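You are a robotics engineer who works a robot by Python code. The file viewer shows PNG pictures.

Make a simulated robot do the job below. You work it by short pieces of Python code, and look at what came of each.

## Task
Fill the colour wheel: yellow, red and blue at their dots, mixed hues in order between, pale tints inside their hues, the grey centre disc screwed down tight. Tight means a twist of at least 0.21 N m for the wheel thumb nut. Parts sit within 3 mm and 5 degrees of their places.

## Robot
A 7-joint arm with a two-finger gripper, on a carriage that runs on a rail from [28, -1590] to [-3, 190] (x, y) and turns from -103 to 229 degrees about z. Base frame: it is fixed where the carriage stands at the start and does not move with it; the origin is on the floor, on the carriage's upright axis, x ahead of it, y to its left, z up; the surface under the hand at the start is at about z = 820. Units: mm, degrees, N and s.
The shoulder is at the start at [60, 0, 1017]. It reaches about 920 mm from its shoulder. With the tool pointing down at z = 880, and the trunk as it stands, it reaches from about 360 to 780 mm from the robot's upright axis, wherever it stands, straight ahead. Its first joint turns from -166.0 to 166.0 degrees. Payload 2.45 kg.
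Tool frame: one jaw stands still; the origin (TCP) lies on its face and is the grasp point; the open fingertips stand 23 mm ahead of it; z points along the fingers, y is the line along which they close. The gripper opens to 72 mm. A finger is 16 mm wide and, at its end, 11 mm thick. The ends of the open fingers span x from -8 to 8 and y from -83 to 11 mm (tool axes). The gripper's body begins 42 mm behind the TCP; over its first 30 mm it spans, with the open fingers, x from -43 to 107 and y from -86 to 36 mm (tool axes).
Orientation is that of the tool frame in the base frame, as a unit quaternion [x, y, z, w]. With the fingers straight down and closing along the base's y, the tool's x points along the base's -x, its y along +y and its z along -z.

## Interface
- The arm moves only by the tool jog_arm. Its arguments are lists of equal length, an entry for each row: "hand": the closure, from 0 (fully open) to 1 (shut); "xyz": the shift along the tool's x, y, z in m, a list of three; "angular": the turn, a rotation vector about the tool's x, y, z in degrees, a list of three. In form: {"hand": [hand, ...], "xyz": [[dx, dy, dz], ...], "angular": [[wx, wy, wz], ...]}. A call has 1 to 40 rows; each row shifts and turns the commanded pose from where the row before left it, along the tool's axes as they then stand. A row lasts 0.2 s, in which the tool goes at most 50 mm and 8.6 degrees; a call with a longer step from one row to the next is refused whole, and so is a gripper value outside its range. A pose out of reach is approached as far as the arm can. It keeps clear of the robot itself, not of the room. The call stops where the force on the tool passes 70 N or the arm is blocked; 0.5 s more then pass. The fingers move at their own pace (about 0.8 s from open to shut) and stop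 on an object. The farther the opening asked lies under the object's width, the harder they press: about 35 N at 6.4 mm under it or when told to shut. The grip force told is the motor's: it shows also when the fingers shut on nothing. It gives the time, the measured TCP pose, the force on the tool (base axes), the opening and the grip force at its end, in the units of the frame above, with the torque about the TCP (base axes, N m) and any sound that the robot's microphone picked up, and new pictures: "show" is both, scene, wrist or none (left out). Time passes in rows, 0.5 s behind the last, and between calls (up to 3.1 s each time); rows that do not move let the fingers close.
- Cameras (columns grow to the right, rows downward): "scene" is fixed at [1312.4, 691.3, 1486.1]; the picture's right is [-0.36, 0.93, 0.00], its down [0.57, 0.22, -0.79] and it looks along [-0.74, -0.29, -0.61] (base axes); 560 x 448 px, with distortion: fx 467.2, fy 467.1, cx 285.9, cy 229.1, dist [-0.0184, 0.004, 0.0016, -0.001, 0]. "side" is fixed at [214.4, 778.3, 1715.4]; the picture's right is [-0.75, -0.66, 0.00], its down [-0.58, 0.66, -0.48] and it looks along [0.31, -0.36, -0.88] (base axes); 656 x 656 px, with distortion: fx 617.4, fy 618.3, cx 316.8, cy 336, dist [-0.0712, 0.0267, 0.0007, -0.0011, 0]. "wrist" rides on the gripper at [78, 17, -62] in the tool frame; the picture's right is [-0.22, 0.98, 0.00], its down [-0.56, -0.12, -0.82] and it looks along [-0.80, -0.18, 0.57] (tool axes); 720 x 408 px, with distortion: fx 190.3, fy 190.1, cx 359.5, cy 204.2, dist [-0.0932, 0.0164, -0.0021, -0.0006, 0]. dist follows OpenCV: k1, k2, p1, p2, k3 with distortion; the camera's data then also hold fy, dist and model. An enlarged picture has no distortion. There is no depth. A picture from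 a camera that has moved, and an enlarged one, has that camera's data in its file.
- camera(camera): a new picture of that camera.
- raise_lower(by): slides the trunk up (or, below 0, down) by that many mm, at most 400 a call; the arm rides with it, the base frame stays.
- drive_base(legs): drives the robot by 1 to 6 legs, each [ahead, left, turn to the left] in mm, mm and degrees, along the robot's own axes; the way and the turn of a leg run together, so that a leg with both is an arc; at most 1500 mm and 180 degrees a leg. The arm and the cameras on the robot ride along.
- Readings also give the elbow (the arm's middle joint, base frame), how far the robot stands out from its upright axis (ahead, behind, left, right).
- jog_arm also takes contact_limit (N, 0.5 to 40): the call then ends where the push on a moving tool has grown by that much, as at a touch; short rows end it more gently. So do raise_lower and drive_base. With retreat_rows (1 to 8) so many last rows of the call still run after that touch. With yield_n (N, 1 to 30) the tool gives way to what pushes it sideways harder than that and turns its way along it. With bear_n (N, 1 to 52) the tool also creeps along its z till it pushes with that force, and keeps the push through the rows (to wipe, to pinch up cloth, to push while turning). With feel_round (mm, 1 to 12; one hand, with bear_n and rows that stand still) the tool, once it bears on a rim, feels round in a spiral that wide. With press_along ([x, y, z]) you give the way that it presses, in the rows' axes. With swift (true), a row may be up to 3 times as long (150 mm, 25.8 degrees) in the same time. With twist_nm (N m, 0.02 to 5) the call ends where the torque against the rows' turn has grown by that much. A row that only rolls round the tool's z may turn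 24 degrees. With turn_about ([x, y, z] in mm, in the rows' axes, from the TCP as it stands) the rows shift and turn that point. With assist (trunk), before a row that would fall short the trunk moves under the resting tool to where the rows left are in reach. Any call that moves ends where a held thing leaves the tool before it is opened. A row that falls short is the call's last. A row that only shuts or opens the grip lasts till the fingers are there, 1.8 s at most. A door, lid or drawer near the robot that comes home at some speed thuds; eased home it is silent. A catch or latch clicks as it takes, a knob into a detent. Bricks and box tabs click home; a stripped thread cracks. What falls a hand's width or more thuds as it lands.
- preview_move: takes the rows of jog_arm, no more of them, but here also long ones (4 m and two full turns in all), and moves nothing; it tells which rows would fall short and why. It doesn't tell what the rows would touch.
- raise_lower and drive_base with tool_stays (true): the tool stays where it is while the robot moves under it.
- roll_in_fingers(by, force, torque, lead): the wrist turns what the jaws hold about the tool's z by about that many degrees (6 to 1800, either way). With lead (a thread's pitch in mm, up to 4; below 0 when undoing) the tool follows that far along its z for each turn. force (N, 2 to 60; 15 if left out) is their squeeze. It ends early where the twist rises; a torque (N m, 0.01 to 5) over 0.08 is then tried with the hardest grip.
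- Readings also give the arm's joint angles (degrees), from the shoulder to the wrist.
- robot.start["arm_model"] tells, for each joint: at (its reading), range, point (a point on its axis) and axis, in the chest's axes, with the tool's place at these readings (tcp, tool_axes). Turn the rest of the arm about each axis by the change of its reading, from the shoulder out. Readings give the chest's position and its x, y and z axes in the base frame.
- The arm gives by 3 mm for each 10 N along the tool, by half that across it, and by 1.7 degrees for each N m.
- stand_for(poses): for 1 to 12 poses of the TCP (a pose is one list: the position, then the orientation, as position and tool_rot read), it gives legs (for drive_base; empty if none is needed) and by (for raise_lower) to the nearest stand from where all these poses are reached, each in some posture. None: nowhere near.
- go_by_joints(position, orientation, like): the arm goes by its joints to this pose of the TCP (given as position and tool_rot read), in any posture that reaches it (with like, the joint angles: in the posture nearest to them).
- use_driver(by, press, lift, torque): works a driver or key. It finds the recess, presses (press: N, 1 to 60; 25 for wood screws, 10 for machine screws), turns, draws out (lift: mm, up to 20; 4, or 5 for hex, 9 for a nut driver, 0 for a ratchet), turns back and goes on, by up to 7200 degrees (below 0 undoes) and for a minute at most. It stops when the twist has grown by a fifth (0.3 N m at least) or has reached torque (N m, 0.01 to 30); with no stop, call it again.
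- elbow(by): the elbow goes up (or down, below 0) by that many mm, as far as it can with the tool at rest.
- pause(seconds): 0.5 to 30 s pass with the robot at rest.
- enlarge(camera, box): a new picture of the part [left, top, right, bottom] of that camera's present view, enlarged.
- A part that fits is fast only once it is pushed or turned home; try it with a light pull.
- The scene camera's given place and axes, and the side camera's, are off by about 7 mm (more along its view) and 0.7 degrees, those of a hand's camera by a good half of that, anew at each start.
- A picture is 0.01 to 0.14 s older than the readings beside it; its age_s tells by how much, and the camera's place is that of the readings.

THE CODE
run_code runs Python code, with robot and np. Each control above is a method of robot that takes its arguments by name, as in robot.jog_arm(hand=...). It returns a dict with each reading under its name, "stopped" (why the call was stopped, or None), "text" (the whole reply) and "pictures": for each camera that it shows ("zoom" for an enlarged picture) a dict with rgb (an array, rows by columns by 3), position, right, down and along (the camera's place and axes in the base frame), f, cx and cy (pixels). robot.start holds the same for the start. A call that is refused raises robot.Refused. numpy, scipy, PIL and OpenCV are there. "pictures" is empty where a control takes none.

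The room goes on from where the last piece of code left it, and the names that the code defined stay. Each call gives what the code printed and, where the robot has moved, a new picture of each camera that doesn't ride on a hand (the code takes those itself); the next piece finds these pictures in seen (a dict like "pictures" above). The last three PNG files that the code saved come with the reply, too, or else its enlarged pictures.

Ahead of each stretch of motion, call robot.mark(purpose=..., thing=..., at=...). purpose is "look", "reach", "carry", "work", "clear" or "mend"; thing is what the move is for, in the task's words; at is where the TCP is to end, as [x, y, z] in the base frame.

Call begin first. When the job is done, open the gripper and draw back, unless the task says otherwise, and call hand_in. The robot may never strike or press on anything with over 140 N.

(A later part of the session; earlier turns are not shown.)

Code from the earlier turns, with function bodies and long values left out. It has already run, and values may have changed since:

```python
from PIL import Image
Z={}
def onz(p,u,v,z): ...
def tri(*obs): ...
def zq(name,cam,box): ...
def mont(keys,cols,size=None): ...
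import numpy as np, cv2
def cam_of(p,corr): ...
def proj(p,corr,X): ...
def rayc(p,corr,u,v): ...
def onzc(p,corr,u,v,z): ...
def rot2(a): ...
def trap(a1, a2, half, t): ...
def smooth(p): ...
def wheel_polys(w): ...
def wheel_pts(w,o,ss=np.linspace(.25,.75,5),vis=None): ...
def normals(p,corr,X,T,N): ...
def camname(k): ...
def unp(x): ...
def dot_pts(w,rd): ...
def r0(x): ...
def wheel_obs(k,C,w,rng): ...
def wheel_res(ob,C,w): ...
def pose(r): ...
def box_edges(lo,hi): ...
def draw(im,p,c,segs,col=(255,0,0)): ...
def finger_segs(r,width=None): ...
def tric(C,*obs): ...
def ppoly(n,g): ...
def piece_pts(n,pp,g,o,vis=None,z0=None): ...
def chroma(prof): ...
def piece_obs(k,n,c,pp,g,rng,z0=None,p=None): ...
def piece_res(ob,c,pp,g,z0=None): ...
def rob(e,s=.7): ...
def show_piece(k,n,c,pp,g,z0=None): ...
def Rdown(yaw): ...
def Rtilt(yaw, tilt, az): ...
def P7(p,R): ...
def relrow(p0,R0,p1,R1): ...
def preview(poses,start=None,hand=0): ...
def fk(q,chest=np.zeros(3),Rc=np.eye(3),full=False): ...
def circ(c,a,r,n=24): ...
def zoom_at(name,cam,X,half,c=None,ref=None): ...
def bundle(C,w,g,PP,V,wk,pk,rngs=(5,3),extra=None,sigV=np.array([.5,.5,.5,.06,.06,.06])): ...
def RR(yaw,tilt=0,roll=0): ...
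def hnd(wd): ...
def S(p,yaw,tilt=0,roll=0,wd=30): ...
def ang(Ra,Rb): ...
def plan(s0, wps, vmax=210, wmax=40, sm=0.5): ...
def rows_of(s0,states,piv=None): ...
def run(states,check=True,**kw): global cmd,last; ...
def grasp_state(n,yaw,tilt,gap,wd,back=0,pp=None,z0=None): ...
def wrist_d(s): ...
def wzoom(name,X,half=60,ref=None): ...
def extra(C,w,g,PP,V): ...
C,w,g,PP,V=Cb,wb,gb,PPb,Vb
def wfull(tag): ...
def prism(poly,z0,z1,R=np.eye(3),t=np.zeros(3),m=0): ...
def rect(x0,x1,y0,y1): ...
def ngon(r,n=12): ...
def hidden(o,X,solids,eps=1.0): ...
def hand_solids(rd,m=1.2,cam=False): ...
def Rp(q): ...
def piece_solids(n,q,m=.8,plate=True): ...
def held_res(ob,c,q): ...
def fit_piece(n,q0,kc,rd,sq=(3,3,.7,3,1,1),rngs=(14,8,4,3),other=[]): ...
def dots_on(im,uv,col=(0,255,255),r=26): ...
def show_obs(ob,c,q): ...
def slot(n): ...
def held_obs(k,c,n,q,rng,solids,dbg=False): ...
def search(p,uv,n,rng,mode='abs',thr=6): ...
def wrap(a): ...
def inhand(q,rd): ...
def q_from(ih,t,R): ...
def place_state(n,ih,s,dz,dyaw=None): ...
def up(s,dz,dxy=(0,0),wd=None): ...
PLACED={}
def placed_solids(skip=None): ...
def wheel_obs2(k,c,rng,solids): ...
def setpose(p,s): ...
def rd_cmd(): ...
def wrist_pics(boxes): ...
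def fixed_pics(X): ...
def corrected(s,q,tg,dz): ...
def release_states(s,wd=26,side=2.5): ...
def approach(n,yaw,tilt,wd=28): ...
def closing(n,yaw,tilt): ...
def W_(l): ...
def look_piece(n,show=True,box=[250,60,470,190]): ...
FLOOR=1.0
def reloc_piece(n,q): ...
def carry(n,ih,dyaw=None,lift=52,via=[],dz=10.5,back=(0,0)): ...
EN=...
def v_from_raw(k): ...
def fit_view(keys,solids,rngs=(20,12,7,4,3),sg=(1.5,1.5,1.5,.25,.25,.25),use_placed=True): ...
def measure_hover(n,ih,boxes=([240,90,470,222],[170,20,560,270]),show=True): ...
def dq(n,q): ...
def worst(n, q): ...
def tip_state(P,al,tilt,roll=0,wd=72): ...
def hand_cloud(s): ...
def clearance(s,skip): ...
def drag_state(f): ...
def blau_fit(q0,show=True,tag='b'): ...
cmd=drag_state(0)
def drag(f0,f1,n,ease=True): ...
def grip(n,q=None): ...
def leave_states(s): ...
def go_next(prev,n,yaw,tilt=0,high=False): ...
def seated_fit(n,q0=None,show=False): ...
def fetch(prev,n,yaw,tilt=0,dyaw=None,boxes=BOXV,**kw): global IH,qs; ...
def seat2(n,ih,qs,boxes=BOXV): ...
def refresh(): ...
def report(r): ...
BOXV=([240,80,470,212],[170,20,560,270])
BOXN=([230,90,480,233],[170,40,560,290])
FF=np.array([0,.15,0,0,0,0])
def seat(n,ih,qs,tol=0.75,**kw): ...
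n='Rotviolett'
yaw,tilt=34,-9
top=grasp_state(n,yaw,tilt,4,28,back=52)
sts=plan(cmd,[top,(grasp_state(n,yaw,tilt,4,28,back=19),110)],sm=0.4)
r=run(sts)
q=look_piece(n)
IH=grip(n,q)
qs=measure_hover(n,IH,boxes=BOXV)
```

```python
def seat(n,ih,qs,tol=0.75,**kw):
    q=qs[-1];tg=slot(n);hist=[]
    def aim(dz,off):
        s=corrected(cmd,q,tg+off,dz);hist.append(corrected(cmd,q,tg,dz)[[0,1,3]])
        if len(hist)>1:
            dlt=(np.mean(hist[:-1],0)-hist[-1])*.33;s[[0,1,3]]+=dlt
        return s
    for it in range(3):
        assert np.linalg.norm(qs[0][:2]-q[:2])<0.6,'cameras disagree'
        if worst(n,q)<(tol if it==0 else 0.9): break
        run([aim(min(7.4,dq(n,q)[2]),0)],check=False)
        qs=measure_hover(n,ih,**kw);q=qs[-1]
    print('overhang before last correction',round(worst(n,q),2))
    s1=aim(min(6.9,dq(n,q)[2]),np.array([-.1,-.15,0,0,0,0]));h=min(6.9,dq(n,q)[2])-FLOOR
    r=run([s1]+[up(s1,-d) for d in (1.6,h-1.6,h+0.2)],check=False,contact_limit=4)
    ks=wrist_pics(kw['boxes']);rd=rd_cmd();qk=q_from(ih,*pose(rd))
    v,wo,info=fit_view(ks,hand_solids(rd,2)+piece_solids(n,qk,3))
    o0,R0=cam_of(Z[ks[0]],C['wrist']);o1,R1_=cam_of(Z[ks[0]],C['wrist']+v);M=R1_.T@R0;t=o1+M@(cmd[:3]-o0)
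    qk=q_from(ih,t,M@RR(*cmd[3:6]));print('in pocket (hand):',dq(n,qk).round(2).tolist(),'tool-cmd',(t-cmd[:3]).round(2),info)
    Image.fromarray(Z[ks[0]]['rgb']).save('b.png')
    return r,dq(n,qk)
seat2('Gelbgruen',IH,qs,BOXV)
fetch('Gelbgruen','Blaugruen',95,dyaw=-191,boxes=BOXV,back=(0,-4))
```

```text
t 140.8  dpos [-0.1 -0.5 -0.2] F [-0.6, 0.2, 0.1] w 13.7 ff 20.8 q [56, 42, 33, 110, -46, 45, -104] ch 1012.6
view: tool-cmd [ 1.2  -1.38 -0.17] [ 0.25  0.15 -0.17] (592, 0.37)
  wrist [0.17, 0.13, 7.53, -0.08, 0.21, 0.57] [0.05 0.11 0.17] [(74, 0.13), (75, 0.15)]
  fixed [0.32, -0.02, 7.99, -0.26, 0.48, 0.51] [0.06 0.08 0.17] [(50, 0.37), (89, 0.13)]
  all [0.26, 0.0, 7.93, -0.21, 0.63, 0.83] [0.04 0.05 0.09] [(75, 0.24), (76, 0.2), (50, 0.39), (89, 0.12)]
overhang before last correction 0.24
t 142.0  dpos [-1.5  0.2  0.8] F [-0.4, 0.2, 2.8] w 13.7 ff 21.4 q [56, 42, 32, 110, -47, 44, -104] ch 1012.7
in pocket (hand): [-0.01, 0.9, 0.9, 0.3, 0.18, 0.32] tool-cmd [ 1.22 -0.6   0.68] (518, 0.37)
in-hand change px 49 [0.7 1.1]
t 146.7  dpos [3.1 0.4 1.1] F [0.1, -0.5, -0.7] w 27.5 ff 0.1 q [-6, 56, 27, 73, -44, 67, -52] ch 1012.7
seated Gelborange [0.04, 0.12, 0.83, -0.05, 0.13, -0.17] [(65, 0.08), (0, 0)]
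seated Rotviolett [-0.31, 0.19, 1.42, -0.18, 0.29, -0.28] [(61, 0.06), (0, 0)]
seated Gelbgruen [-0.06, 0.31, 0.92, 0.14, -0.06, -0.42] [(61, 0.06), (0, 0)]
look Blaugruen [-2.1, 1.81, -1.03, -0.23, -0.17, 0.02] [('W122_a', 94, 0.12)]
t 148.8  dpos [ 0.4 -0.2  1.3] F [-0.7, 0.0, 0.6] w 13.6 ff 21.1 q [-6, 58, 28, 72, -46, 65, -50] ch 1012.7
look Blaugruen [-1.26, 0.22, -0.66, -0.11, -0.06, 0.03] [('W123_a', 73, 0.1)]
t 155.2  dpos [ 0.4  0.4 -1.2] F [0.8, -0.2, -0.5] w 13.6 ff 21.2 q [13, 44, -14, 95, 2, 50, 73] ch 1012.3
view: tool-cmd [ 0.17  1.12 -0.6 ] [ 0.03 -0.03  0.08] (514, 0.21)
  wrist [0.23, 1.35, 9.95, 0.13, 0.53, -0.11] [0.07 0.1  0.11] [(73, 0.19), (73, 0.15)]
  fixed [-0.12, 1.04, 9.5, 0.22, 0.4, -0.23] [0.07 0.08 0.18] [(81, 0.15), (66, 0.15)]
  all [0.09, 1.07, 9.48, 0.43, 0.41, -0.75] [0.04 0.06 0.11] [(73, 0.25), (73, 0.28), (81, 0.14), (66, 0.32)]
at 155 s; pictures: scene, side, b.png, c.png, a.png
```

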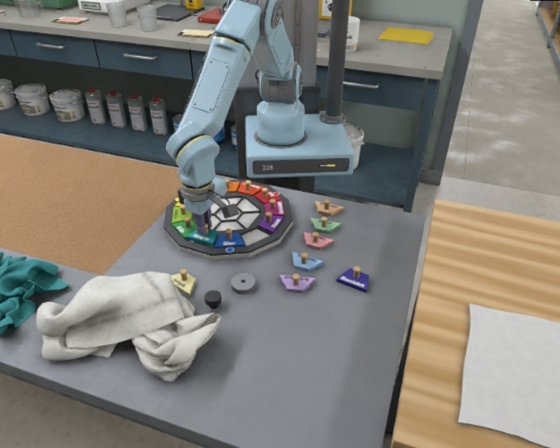

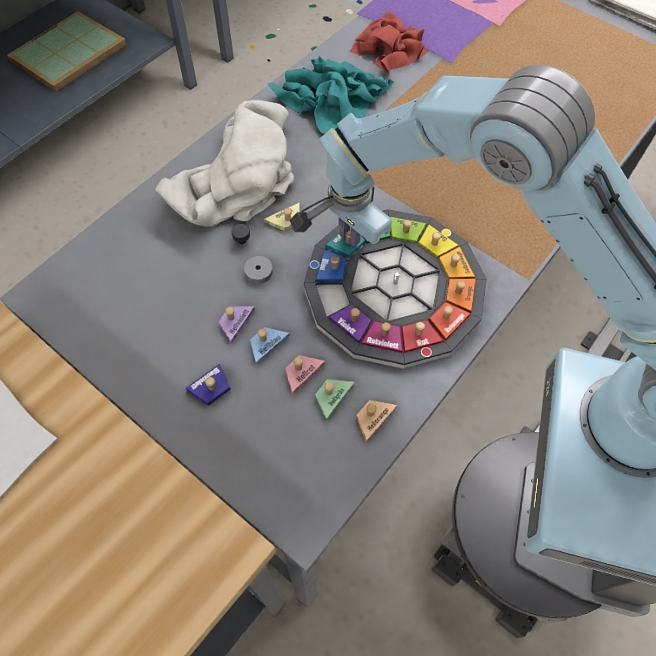

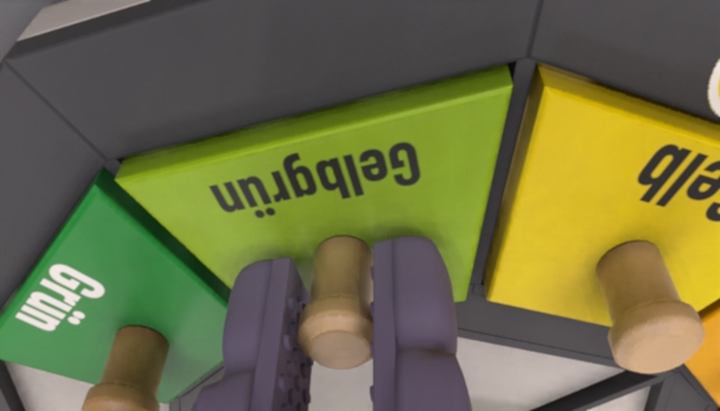

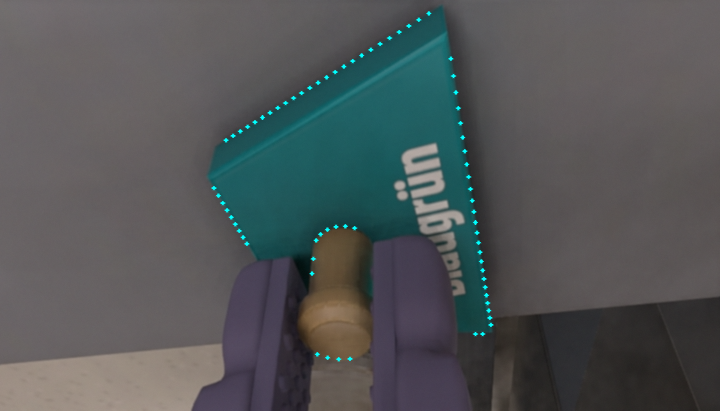

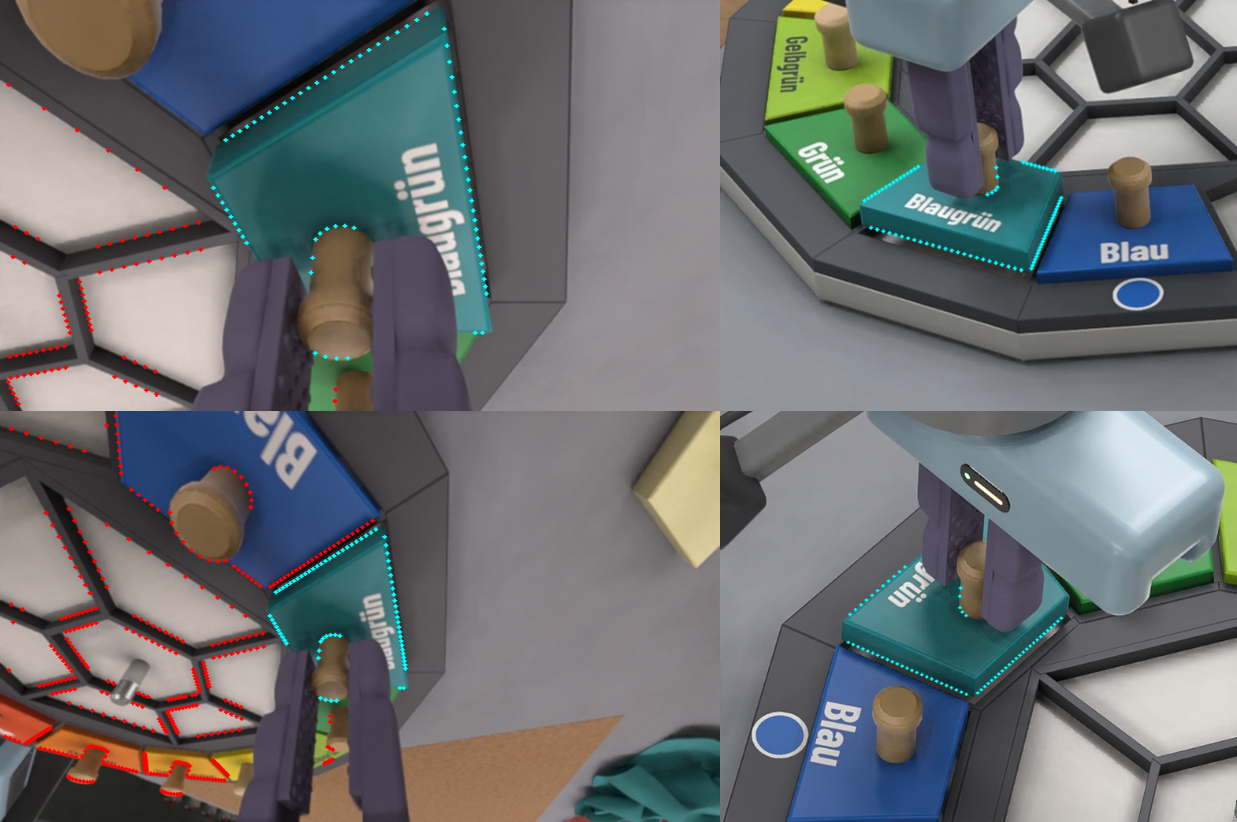

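```python
seat2('Blaugruen',IH,qs,BOXV)
fetch('Blaugruen','Blauviolett',-35,boxes=BOXV)
```

```text
t 155.6  dpos [0.5 0.8 0.3] F [0.1, 1.0, -0.2] w 13.6 ff 20.4 q [13, 44, -14, 95, 2, 50, 74] ch 1012.3
view: tool-cmd [ 0.55  0.9  -0.13] [ 0.02 -0.04  0.16] (513, 0.2)
  wrist [0.52, 0.05, 8.37, -0.23, 0.49, -0.02] [0.07 0.1  0.11] [(73, 0.2), (73, 0.12)]
  fixed [0.23, -0.34, 7.67, -0.22, 0.32, -0.21] [0.07 0.08 0.17] [(81, 0.18), (66, 0.08)]
  all [0.37, -0.32, 7.7, 0.07, 0.33, -0.65] [0.04 0.05 0.11] [(73, 0.47), (73, 0.32), (81, 0.17), (66, 0.16)]
overhang before last correction 0.43
t 156.8  dpos [-0.7  0.1 -0.4] F [0.3, 0.7, 0.4] w 13.6 ff 21.3 q [13, 45, -14, 95, 2, 49, 74] ch 1012.3
in pocket (hand): [-0.15, -0.15, 1.91, -0.38, 0.06, -0.09] tool-cmd [0.26 0.86 0.4 ] (493, 0.2)
in-hand change px 48 [0.2 0.9]
t 160.5  dpos [-0.7  1.4  0.1] F [0.5, 0.8, 0.1] w 28.0 ff 0.1 q [-11, 59, -2, 62, -17, 70, 49] ch 1012.3
seated Gelborange [0.04, 0.11, 0.82, -0.04, 0.12, -0.18] [(65, 0.08), (0, 0)]
seated Rotviolett [-0.58, 0.1, 1.23, -0.18, 0.31, -0.28] [(61, 0.07), (5, 0.04)]
seated Gelbgruen [-0.05, 0.31, 0.92, 0.14, -0.05, -0.41] [(61, 0.06), (0, 0)]
seated Blaugruen [-0.68, -0.37, 1.06, 0.22, 0.18, -0.42] [(61, 0.14), (8, 0.14)]
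look Blauviolett [1.55, -1.08, -0.9, -0.16, 0.06, 0.13] [('W134_a', 108, 0.1)]
t 162.6  dpos [0.1 1.1 0.5] F [0.6, -0.7, 0.9] w 13.8 ff 21.1 q [-10, 60, 0, 63, -18, 67, 51] ch 1013.8
look Blauviolett [0.63, 0.84, -0.02, -0.23, 0.03, 0.18] [('W135_a', 71, 0.15)]
t 166.0  dpos [-0.6  1.5  1. ] F [0.2, 0.5, 0.2] w 13.8 ff 20.9 q [21, 40, 15, 105, -27, 44, -15] ch 1013.8
view: tool-cmd [-1.19  0.08  0.9 ] [ 0.15  0.12 -0.2 ] (310, 0.21)
  wrist [-1.42, 0.14, 11.47, -0.1, -0.04, 0.79] [0.1  0.07 0.19] [(71, 0.21), (71, 0.16)]
  fixed [-1.25, 0.21, 11.41, -0.07, 0.07, 0.19] [0.07 0.06 0.14] [(83, 0.09), (65, 0.23)]
  all [-1.3, 0.18, 11.38, -0.11, 0.07, 0.35] [0.05 0.04 0.1 ] [(71, 0.16), (71, 0.18), (83, 0.18), (64, 0.31)]
at 166 s; pictures: scene, side, b.png, c.png, a.png
```

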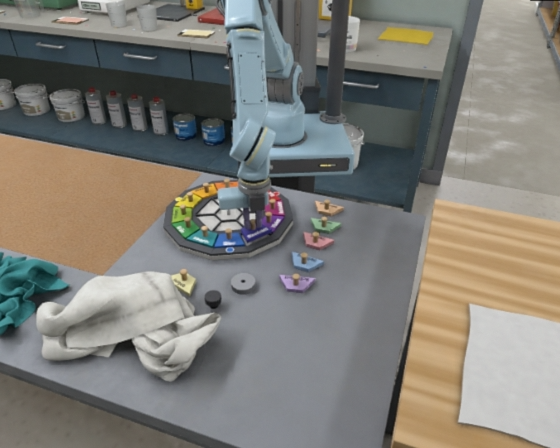

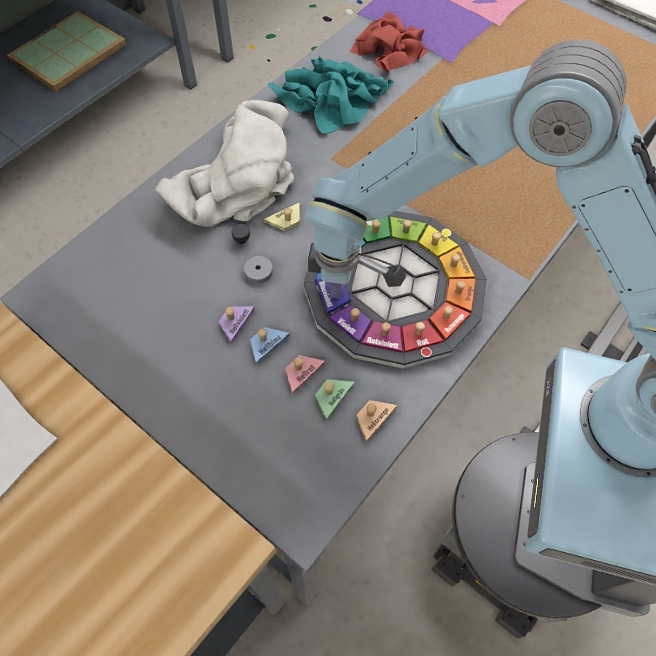

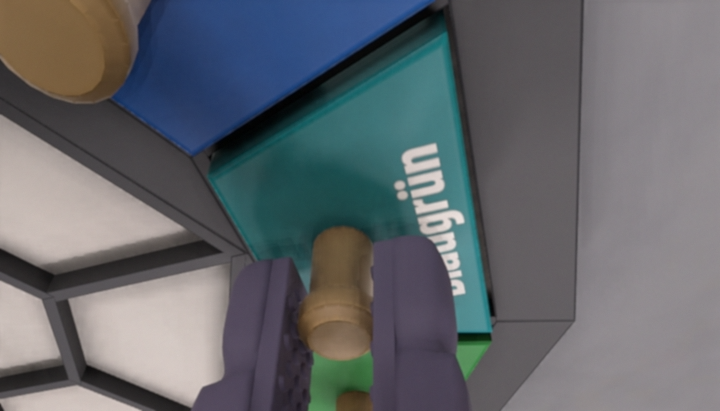

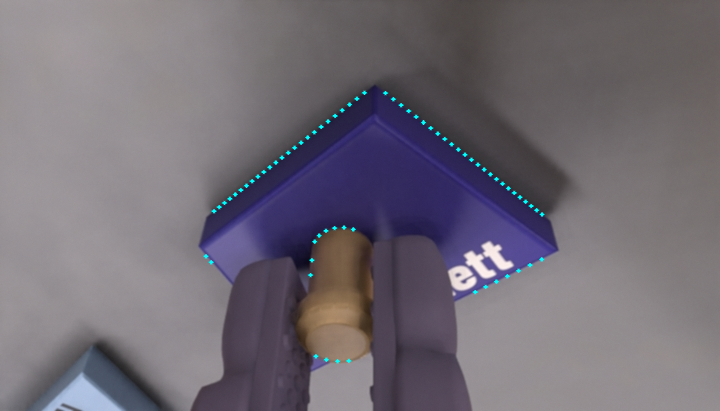

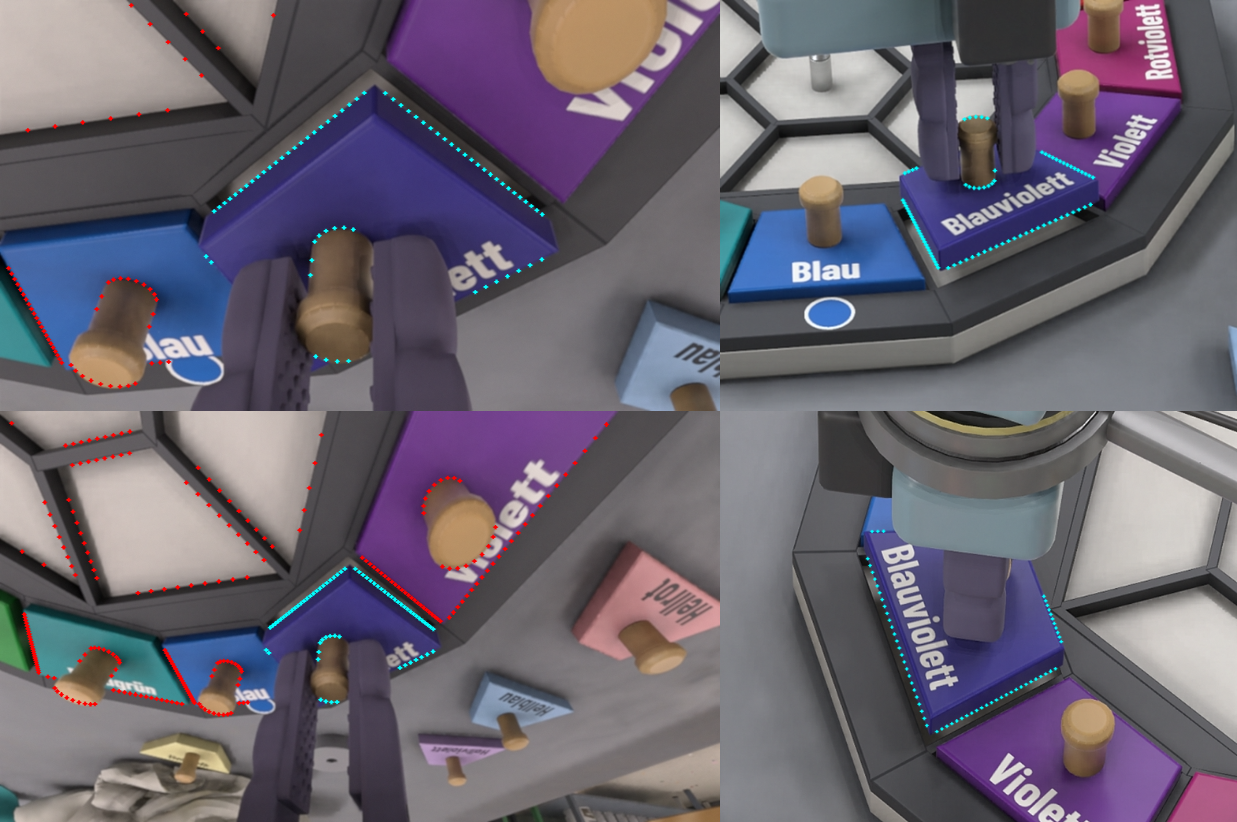

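```python
seat2('Blauviolett',IH,qs,BOXV)
fetch('Blauviolett','Hellorange',25,boxes=BOXV,lift=55)
```

```text
t 166.5  dpos [1.4 0.5 0.8] F [0.2, 0.4, -0.3] w 13.8 ff 21.6 q [21, 40, 15, 104, -27, 43, -15] ch 1013.8
view: tool-cmd [-0.47 -0.58  0.64] [0.13 0.16 0.09] (301, 0.19)
  wrist [0.61, -0.8, 7.42, 0.14, -0.26, 0.53] [0.09 0.06 0.19] [(71, 0.15), (71, 0.13)]
  fixed [0.7, -0.57, 7.37, 0.3, 0.03, 0.04] [0.07 0.06 0.14] [(82, 0.12), (64, 0.26)]
  all [0.69, -0.69, 7.33, 0.3, 0.01, 0.21] [0.05 0.04 0.1 ] [(71, 0.21), (71, 0.23), (82, 0.16), (64, 0.42)]
t 167.1  dpos [0.9 1.4 0.8] F [-0.6, 0.8, -0.4] w 13.8 ff 21.4 q [21, 40, 15, 105, -27, 43, -15] ch 1013.8
view: tool-cmd [-0.31 -0.42  0.41] [0.11 0.16 0.25] (304, 0.22)
  wrist [0.3, -0.25, 7.33, -0.02, -0.48, 0.22] [0.1  0.08 0.2 ] [(71, 0.16), (71, 0.14)]
  fixed [0.45, -0.02, 7.0, 0.31, 0.1, -0.01] [0.07 0.06 0.15] [(82, 0.18), (64, 0.38)]
  all [0.43, -0.08, 7.01, 0.24, 0.05, 0.2] [0.05 0.04 0.1 ] [(71, 0.22), (71, 0.19), (83, 0.12), (64, 0.43)]
overhang before last correction 0.4
t 168.7 stopped in row 4: the force on the tool changed by as much as was asked; the commanded pose now lies on the row's line, as far along as the tool got dpos [-0.9  1.   1.9] F [-0.5, -0.1, 1.1] w 13.8 ff 20.9 q [20, 41, 14, 105, -26, 42, -14] ch 1013.8
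in pocket (hand): [-0.59, 0.07, 1.08, -0.29, -0.0, 0.21] tool-cmd [-1.01 -0.16  0.79] (339, 0.22)
resync z 1.8571310666435465
in-hand change px 21 [0.9 1.9]
t 171.9  dpos [-0.9 -0.7 -2.3] F [-0.2, 0.3, -0.8] w 27.7 ff 0.1 q [-5, 32, 11, 125, -21, 28, 20] ch 1013.8
seated Gelborange [0.04, 0.12, 0.83, -0.04, 0.13, -0.18] [(65, 0.08), (0, 0)]
seated Rotviolett [-0.31, 0.19, 1.42, -0.15, 0.29, -0.32] [(61, 0.06), (0, 0)]
seated Gelbgruen [0.2, 0.58, 1.07, 0.03, 0.17, 0.05] [(61, 0.18), (42, 0.17)]
seated Blaugruen [-0.66, -0.32, 1.07, 0.12, 0.02, -0.14] [(61, 0.12), (72, 0.09)]
seated Blauviolett [-0.38, -0.58, 0.94, 0.11, 0.0, 0.03] [(61, 0.15), (70, 0.1)]
look Hellorange [0.43, 0.64, 1.79, 0.27, -0.18, -0.02] [('W149_a', 83, 0.07)]
t 173.4  dpos [ 0.6 -0.2 -1.5] F [0.0, -0.2, 1.0] w 13.4 ff 27.0 q [-5, 34, 10, 126, -21, 24, 21] ch 1013.8
look Hellorange [0.01, 0.89, 1.83, 0.03, -0.07, -0.05] [('W150_a', 67, 0.06)]
t 176.1  dpos [ 1.2  1.8 -1.2] F [0.5, 0.0, 0.0] w 13.4 ff 21.8 q [37, 31, 18, 128, -30, 28, -36] ch 1013.4
view: tool-cmd [ 1.07  0.02 -1.52] [-0.1   0.06 -0.27] (663, 0.29)
  wrist [1.03, 0.02, 8.88, -0.49, -0.58, -0.18] [0.09 0.08 0.3 ] [(68, 0.08), (67, 0.13)]
  fixed [1.26, -0.01, 9.6, -0.11, -0.71, -0.27] [0.07 0.1  0.18] [(87, 0.2), (68, 0.28)]
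  all [0.98, -0.11, 9.18, -0.37, -0.13, -0.33] [0.05 0.06 0.11] [(68, 0.38), (67, 0.31), (87, 0.42), (67, 0.61)]
at 176 s; pictures: scene, side, b.png, c.png, a.png
```

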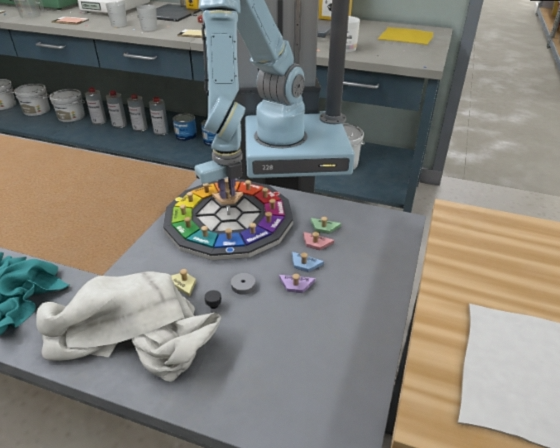

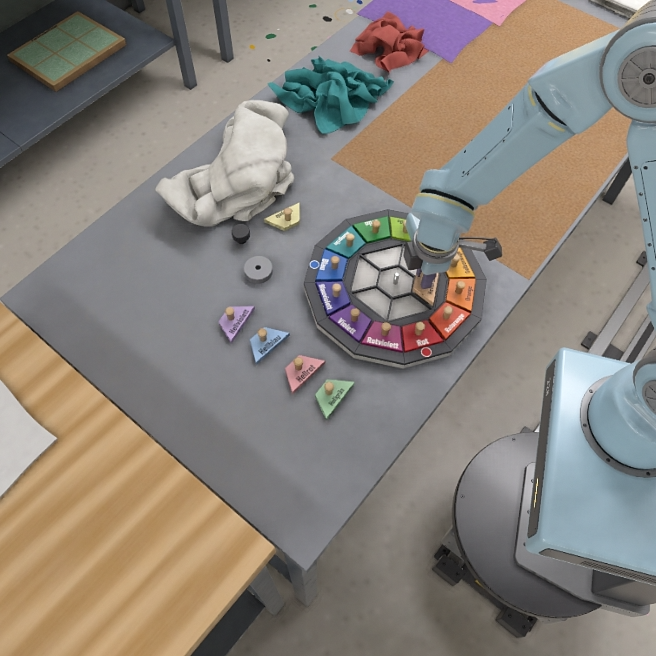

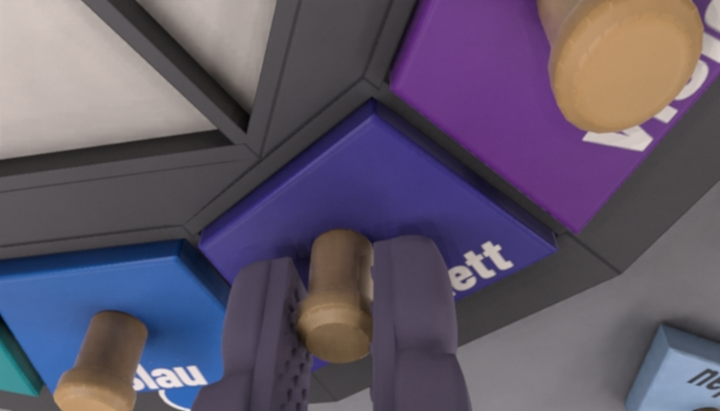

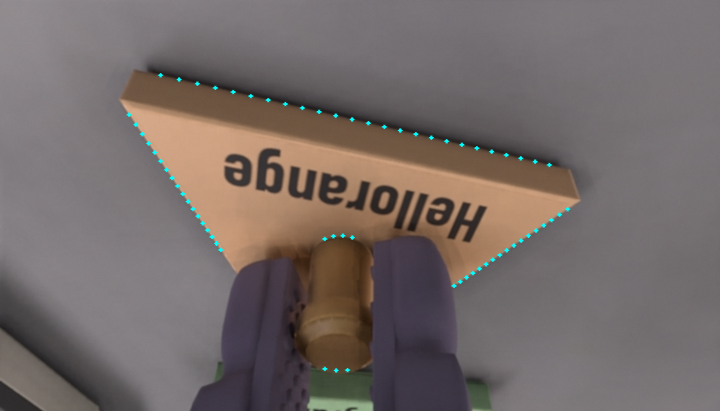

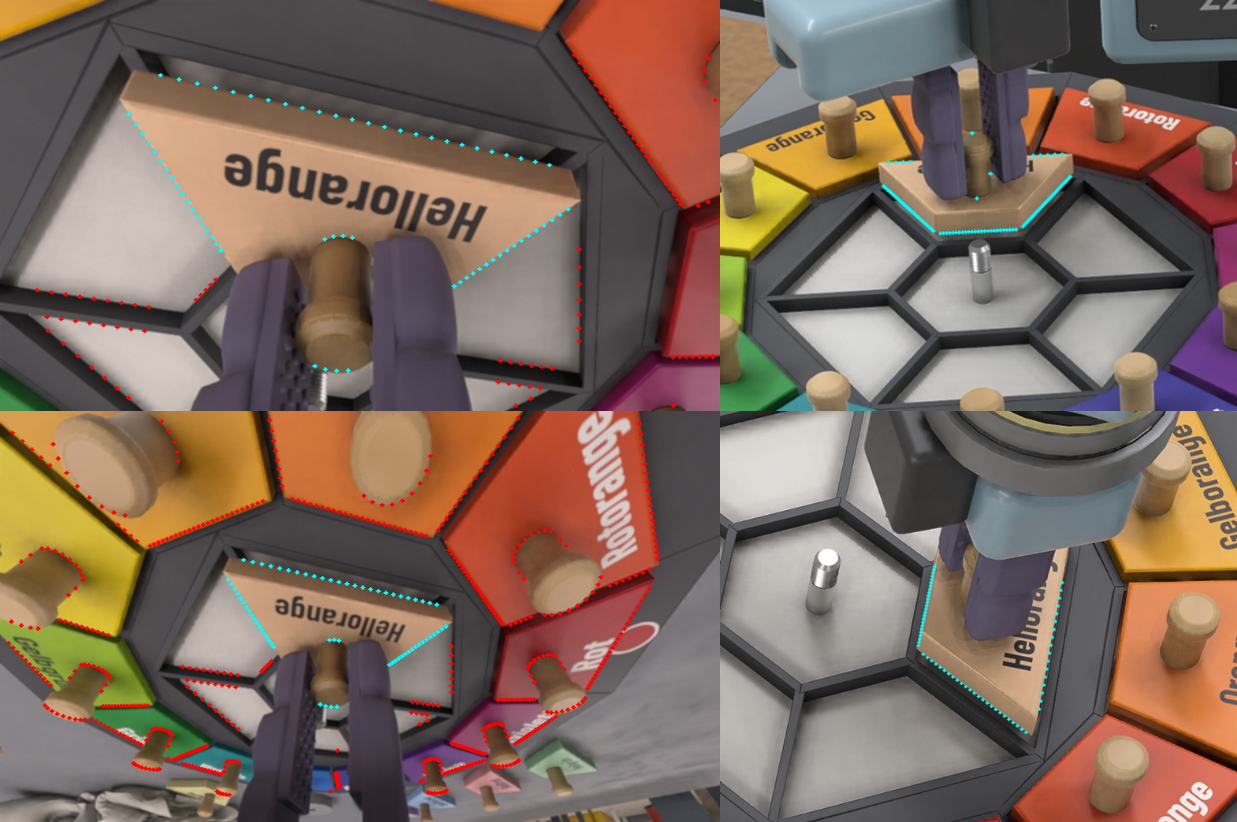

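```python
cmd[2]-=1.2
def seat2(n,ih,qs,boxes=BOXV):
    r,d=seat(n,ih,qs,tol=0.0 if dq(n,qs[-1])[2]>7.8 else .7,boxes=boxes)
    if r['stopped']:
        dz=np.clip(r['position'][2]-cmd[2]-.7,0,4);cmd[2]+=dz;print('resync z',dz)
    assert d[2]<2.4,'not in'
    rd=rd_cmd();ks=wrist_pics([boxes[0]]);q0=q_from(ih,*pose(rd))
    o=held_obs(ks[0],C['wrist'],n,q0,8,hand_solids(rd));m=o['Xl'][:,2]>1;o=dict(k=ks[0],Xl=o['Xl'][m],q=o['q'][m],n=o['n'][m])
    e=np.abs(held_res(o,C['wrist'],q0));print('in-hand change px',len(e),np.percentile(e,[50,85]).round(1) if len(e) else None)
    assert len(e)>8 and np.percentile(e,70)<3,'tipped in hand'
seat2('Hellorange',IH,qs,BOXV)
fetch('Hellorange','Hellblau',65,boxes=BOXV,lift=55)
```

```text
t 176.7  dpos [-0.9  0.8 -0. ] F [0.2, -0.1, 0.9] w 13.4 ff 21.0 q [37, 31, 18, 129, -30, 28, -36] ch 1013.4
view: tool-cmd [ 0.19  0.14 -0.28] [-0.13  0.04 -0.13] (656, 0.29)
  wrist [-0.83, 0.25, 7.17, 0.05, -0.59, -0.22] [0.09 0.08 0.3 ] [(68, 0.12), (67, 0.25)]
  fixed [-0.67, 0.35, 7.71, 0.36, -0.53, -0.28] [0.07 0.1  0.18] [(88, 0.22), (66, 0.2)]
  all [-0.85, 0.19, 7.38, 0.14, -0.27, -0.37] [0.05 0.06 0.1 ] [(68, 0.33), (67, 0.31), (89, 0.43), (67, 0.39)]
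overhang before last correction 0.76
t 177.9  dpos [-0.7  1.2  1. ] F [2.4, 2.4, 0.6] w 13.4 ff 21.1 q [36, 31, 17, 129, -30, 26, -35] ch 1013.4
in pocket (hand): [-0.52, -0.69, 1.55, 0.23, -0.13, -0.23] tool-cmd [-0.11 -0.44  0.58] (614, 0.28)
in-hand change px 43 [1.  1.5]
t 181.3  dpos [-0.1  2.2 -1. ] F [-0.5, 0.3, -0.6] w 27.7 ff 0.0 q [11, 50, 21, 86, -36, 57, -38] ch 1013.4
seated Gelborange [0.51, 0.4, 1.12, -0.04, 0.04, -0.09] [(65, 0.08), (72, 0.06)]
seated Rotviolett [-0.53, 0.06, 1.2, -0.1, 0.12, -0.06] [(17, 0.14), (86, 0.12)]
seated Hellorange [-0.15, -0.62, 1.07, -0.31, -0.01, 0.02] [(39, 0.1), (63, 0.08)]
look Hellblau [0.96, 0.94, 0.76, 0.16, -0.22, -0.2] [('W160_a', 91, 0.17)]
t 183.1  dpos [-0.6  2.2 -0.2] F [-0.6, 0.2, -0.2] w 13.7 ff 21.0 q [11, 52, 20, 85, -36, 55, -38] ch 1013.4
look Hellblau [-0.78, 1.07, 0.61, 0.37, -0.3, -0.05] [('W161_a', 67, 0.1)]
t 188.2  dpos [-0.4  0.7  0.2] F [0.8, -0.2, 0.5] w 13.7 ff 21.5 q [9, 38, -13, 109, 4, 40, 67] ch 1013.7
view: tool-cmd [-0.68  1.12  0.4 ] [ 0.2  -0.07  0.05] (655, 0.23)
  wrist [-0.65, 1.44, 11.04, 0.03, 0.62, 0.24] [0.05 0.1  0.12] [(67, 0.11), (70, 0.12)]
  fixed [-0.77, 0.91, 10.21, -0.1, 0.35, 0.33] [0.1  0.07 0.2 ] [(73, 0.15), (54, 0.19)]
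  all [-0.72, 1.07, 10.39, 0.09, 0.18, 0.12] [0.04 0.06 0.1 ] [(67, 0.36), (70, 0.25), (73, 0.27), (54, 0.18)]
at 188 s; pictures: scene, side, b.png, c.png, a.png
```

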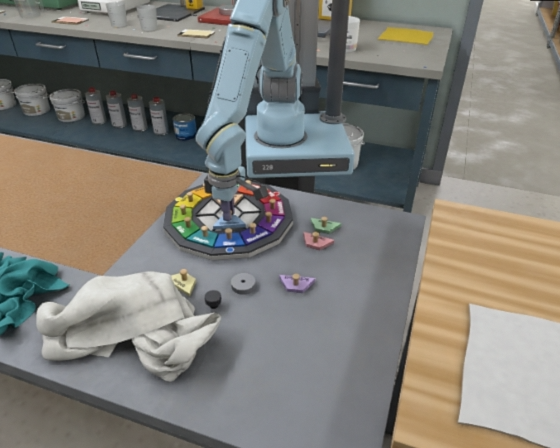

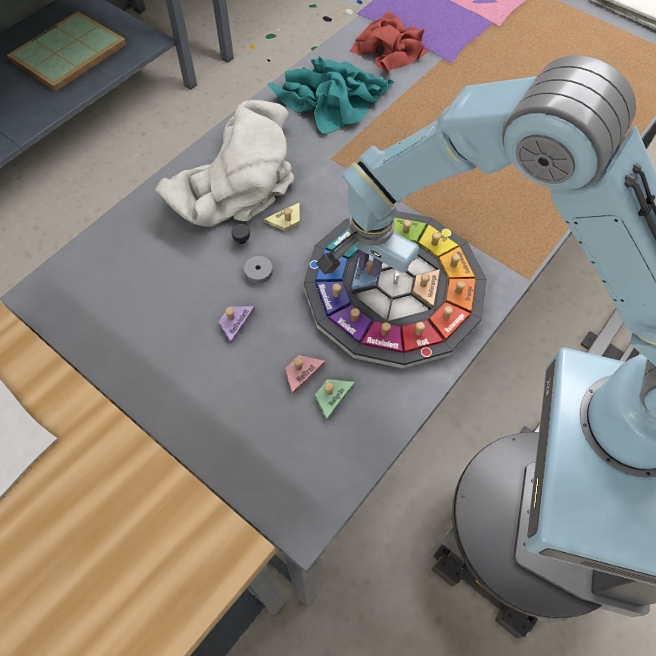

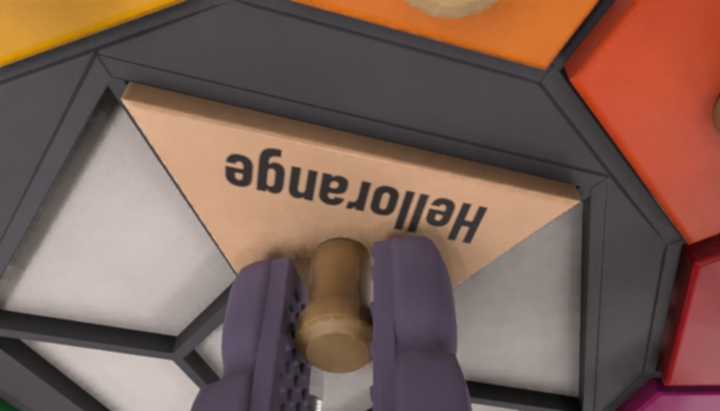

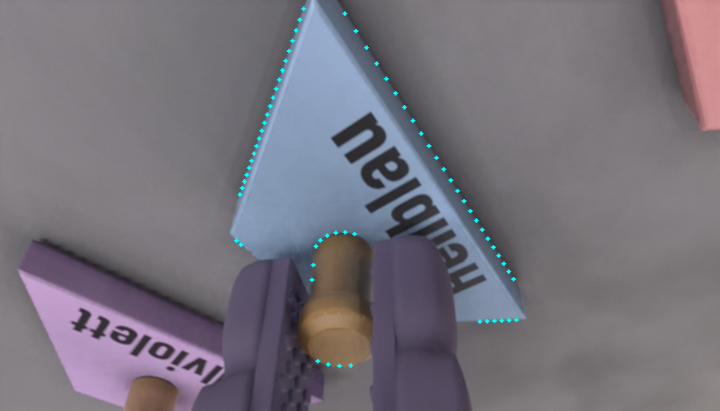

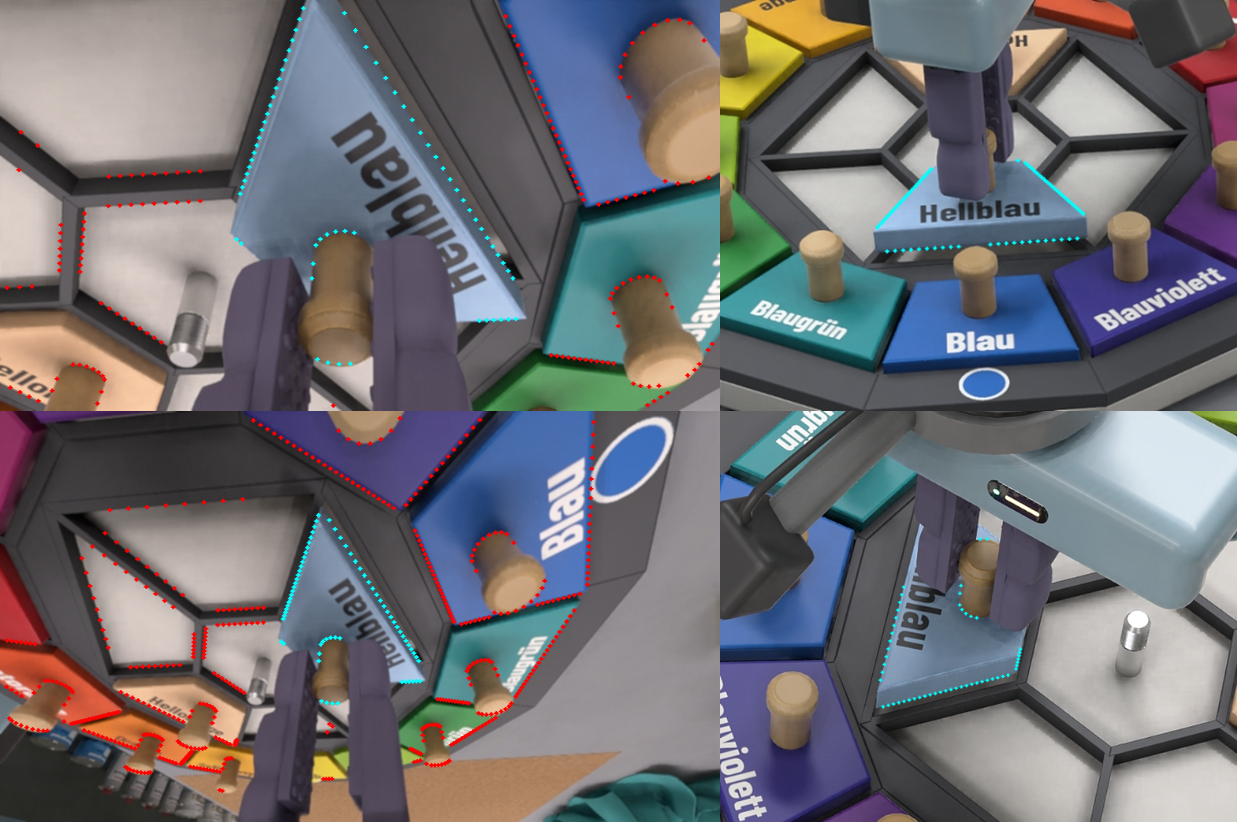

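```python
ks=wrist_pics([[270,155,330,200]]);Z['W_stud']=Z[ks[0]];kst=ks[0]
zoom_at('C_stud','scene',np.r_[w[:2],848],20)
Image.fromarray(np.hstack([Z[kst]['rgb'],cv2.resize(Z['C_stud']['rgb'],(517,411))])).save('stud.png')
seat2('Hellblau',IH,qs,BOXV)
fetch('Hellblau','Hellgruen',-75,boxes=BOXV,lift=55)
Image.open('stud.png').save('c.png')
```

```text
t 188.7  dpos [-0.9 -0.3 -0.5] F [0.2, -0.4, -0.1] w 13.7 ff 21.0 q [10, 38, -13, 109, 4, 40, 67] ch 1013.7
view: tool-cmd [-1.05  0.69  0.38] [ 0.22 -0.15  0.21] (671, 0.24)
  wrist [-0.25, -0.14, 7.94, 0.08, 0.72, 0.09] [0.05 0.1  0.11] [(67, 0.14), (70, 0.11)]
  fixed [-0.23, -0.8, 6.95, -0.07, 0.28, 0.3] [0.1  0.07 0.2 ] [(70, 0.13), (54, 0.12)]
  all [-0.32, -0.56, 7.29, 0.11, 0.09, 0.35] [0.05 0.06 0.11] [(67, 0.6), (70, 0.26), (70, 0.73), (54, 0.31)]
overhang before last correction 0.59
t 189.8  dpos [-1.2  1.5  0.7] F [-0.1, -0.9, 1.6] w 13.7 ff 20.7 q [10, 39, -13, 109, 5, 39, 67] ch 1013.7
in pocket (hand): [0.59, 0.44, 1.65, 0.16, 0.45, 0.06] tool-cmd [-0.34  1.18  0.66] (643, 0.24)
in-hand change px 20 [0.5 0.7]
t 193.0  dpos [0.2 0.7 0.3] F [-1.3, 0.0, -0.1] w 28.0 ff 0.1 q [-16, 38, -11, 110, 2, 39, 87] ch 1013.8
seated Rotviolett [-0.55, 0.06, 1.24, -0.16, 0.25, -0.3] [(61, 0.06), (5, 0.06)]
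seated Hellblau [-0.29, -0.04, 1.04, -0.43, -0.04, 0.26] [(85, 0.16), (0, 0)]
look Hellgruen [0.74, -0.51, -0.29, 0.08, 0.31, 0.12] [('W171_a', 98, 0.27)]
t 194.5  dpos [-0.5  0.7  0.7] F [0.0, 1.0, -0.1] w 13.4 ff 27.1 q [-16, 40, -10, 111, 4, 35, 87] ch 1014.0
look Hellgruen [1.43, -1.12, 1.02, 0.05, 0.01, -0.02] [('W172_a', 52, 0.11)]
t 199.4  dpos [ 0.6  0.7 -0.4] F [-0.2, -0.5, -1.3] w 13.4 ff 21.4 q [40, 37, 21, 113, -33, 40, -56] ch 1014.0
view: tool-cmd [-0.29 -0.6   0.73] [ 0.01  0.28 -0.06] (684, 0.24)
  wrist [-0.57, -0.66, 11.32, -0.07, -0.09, 0.27] [0.12 0.11 0.32] [(52, 0.19), (52, 0.2)]
  fixed [-0.41, -0.41, 10.89, 0.04, -0.05, 0.25] [0.06 0.09 0.18] [(78, 0.27), (71, 0.15)]
  all [-0.43, -0.46, 10.9, 0.06, -0.06, 0.35] [0.05 0.05 0.1 ] [(52, 0.35), (52, 0.27), (79, 0.2), (73, 0.25)]
at 199 s; pictures: scene, side, b.png, a.png, c.png
```

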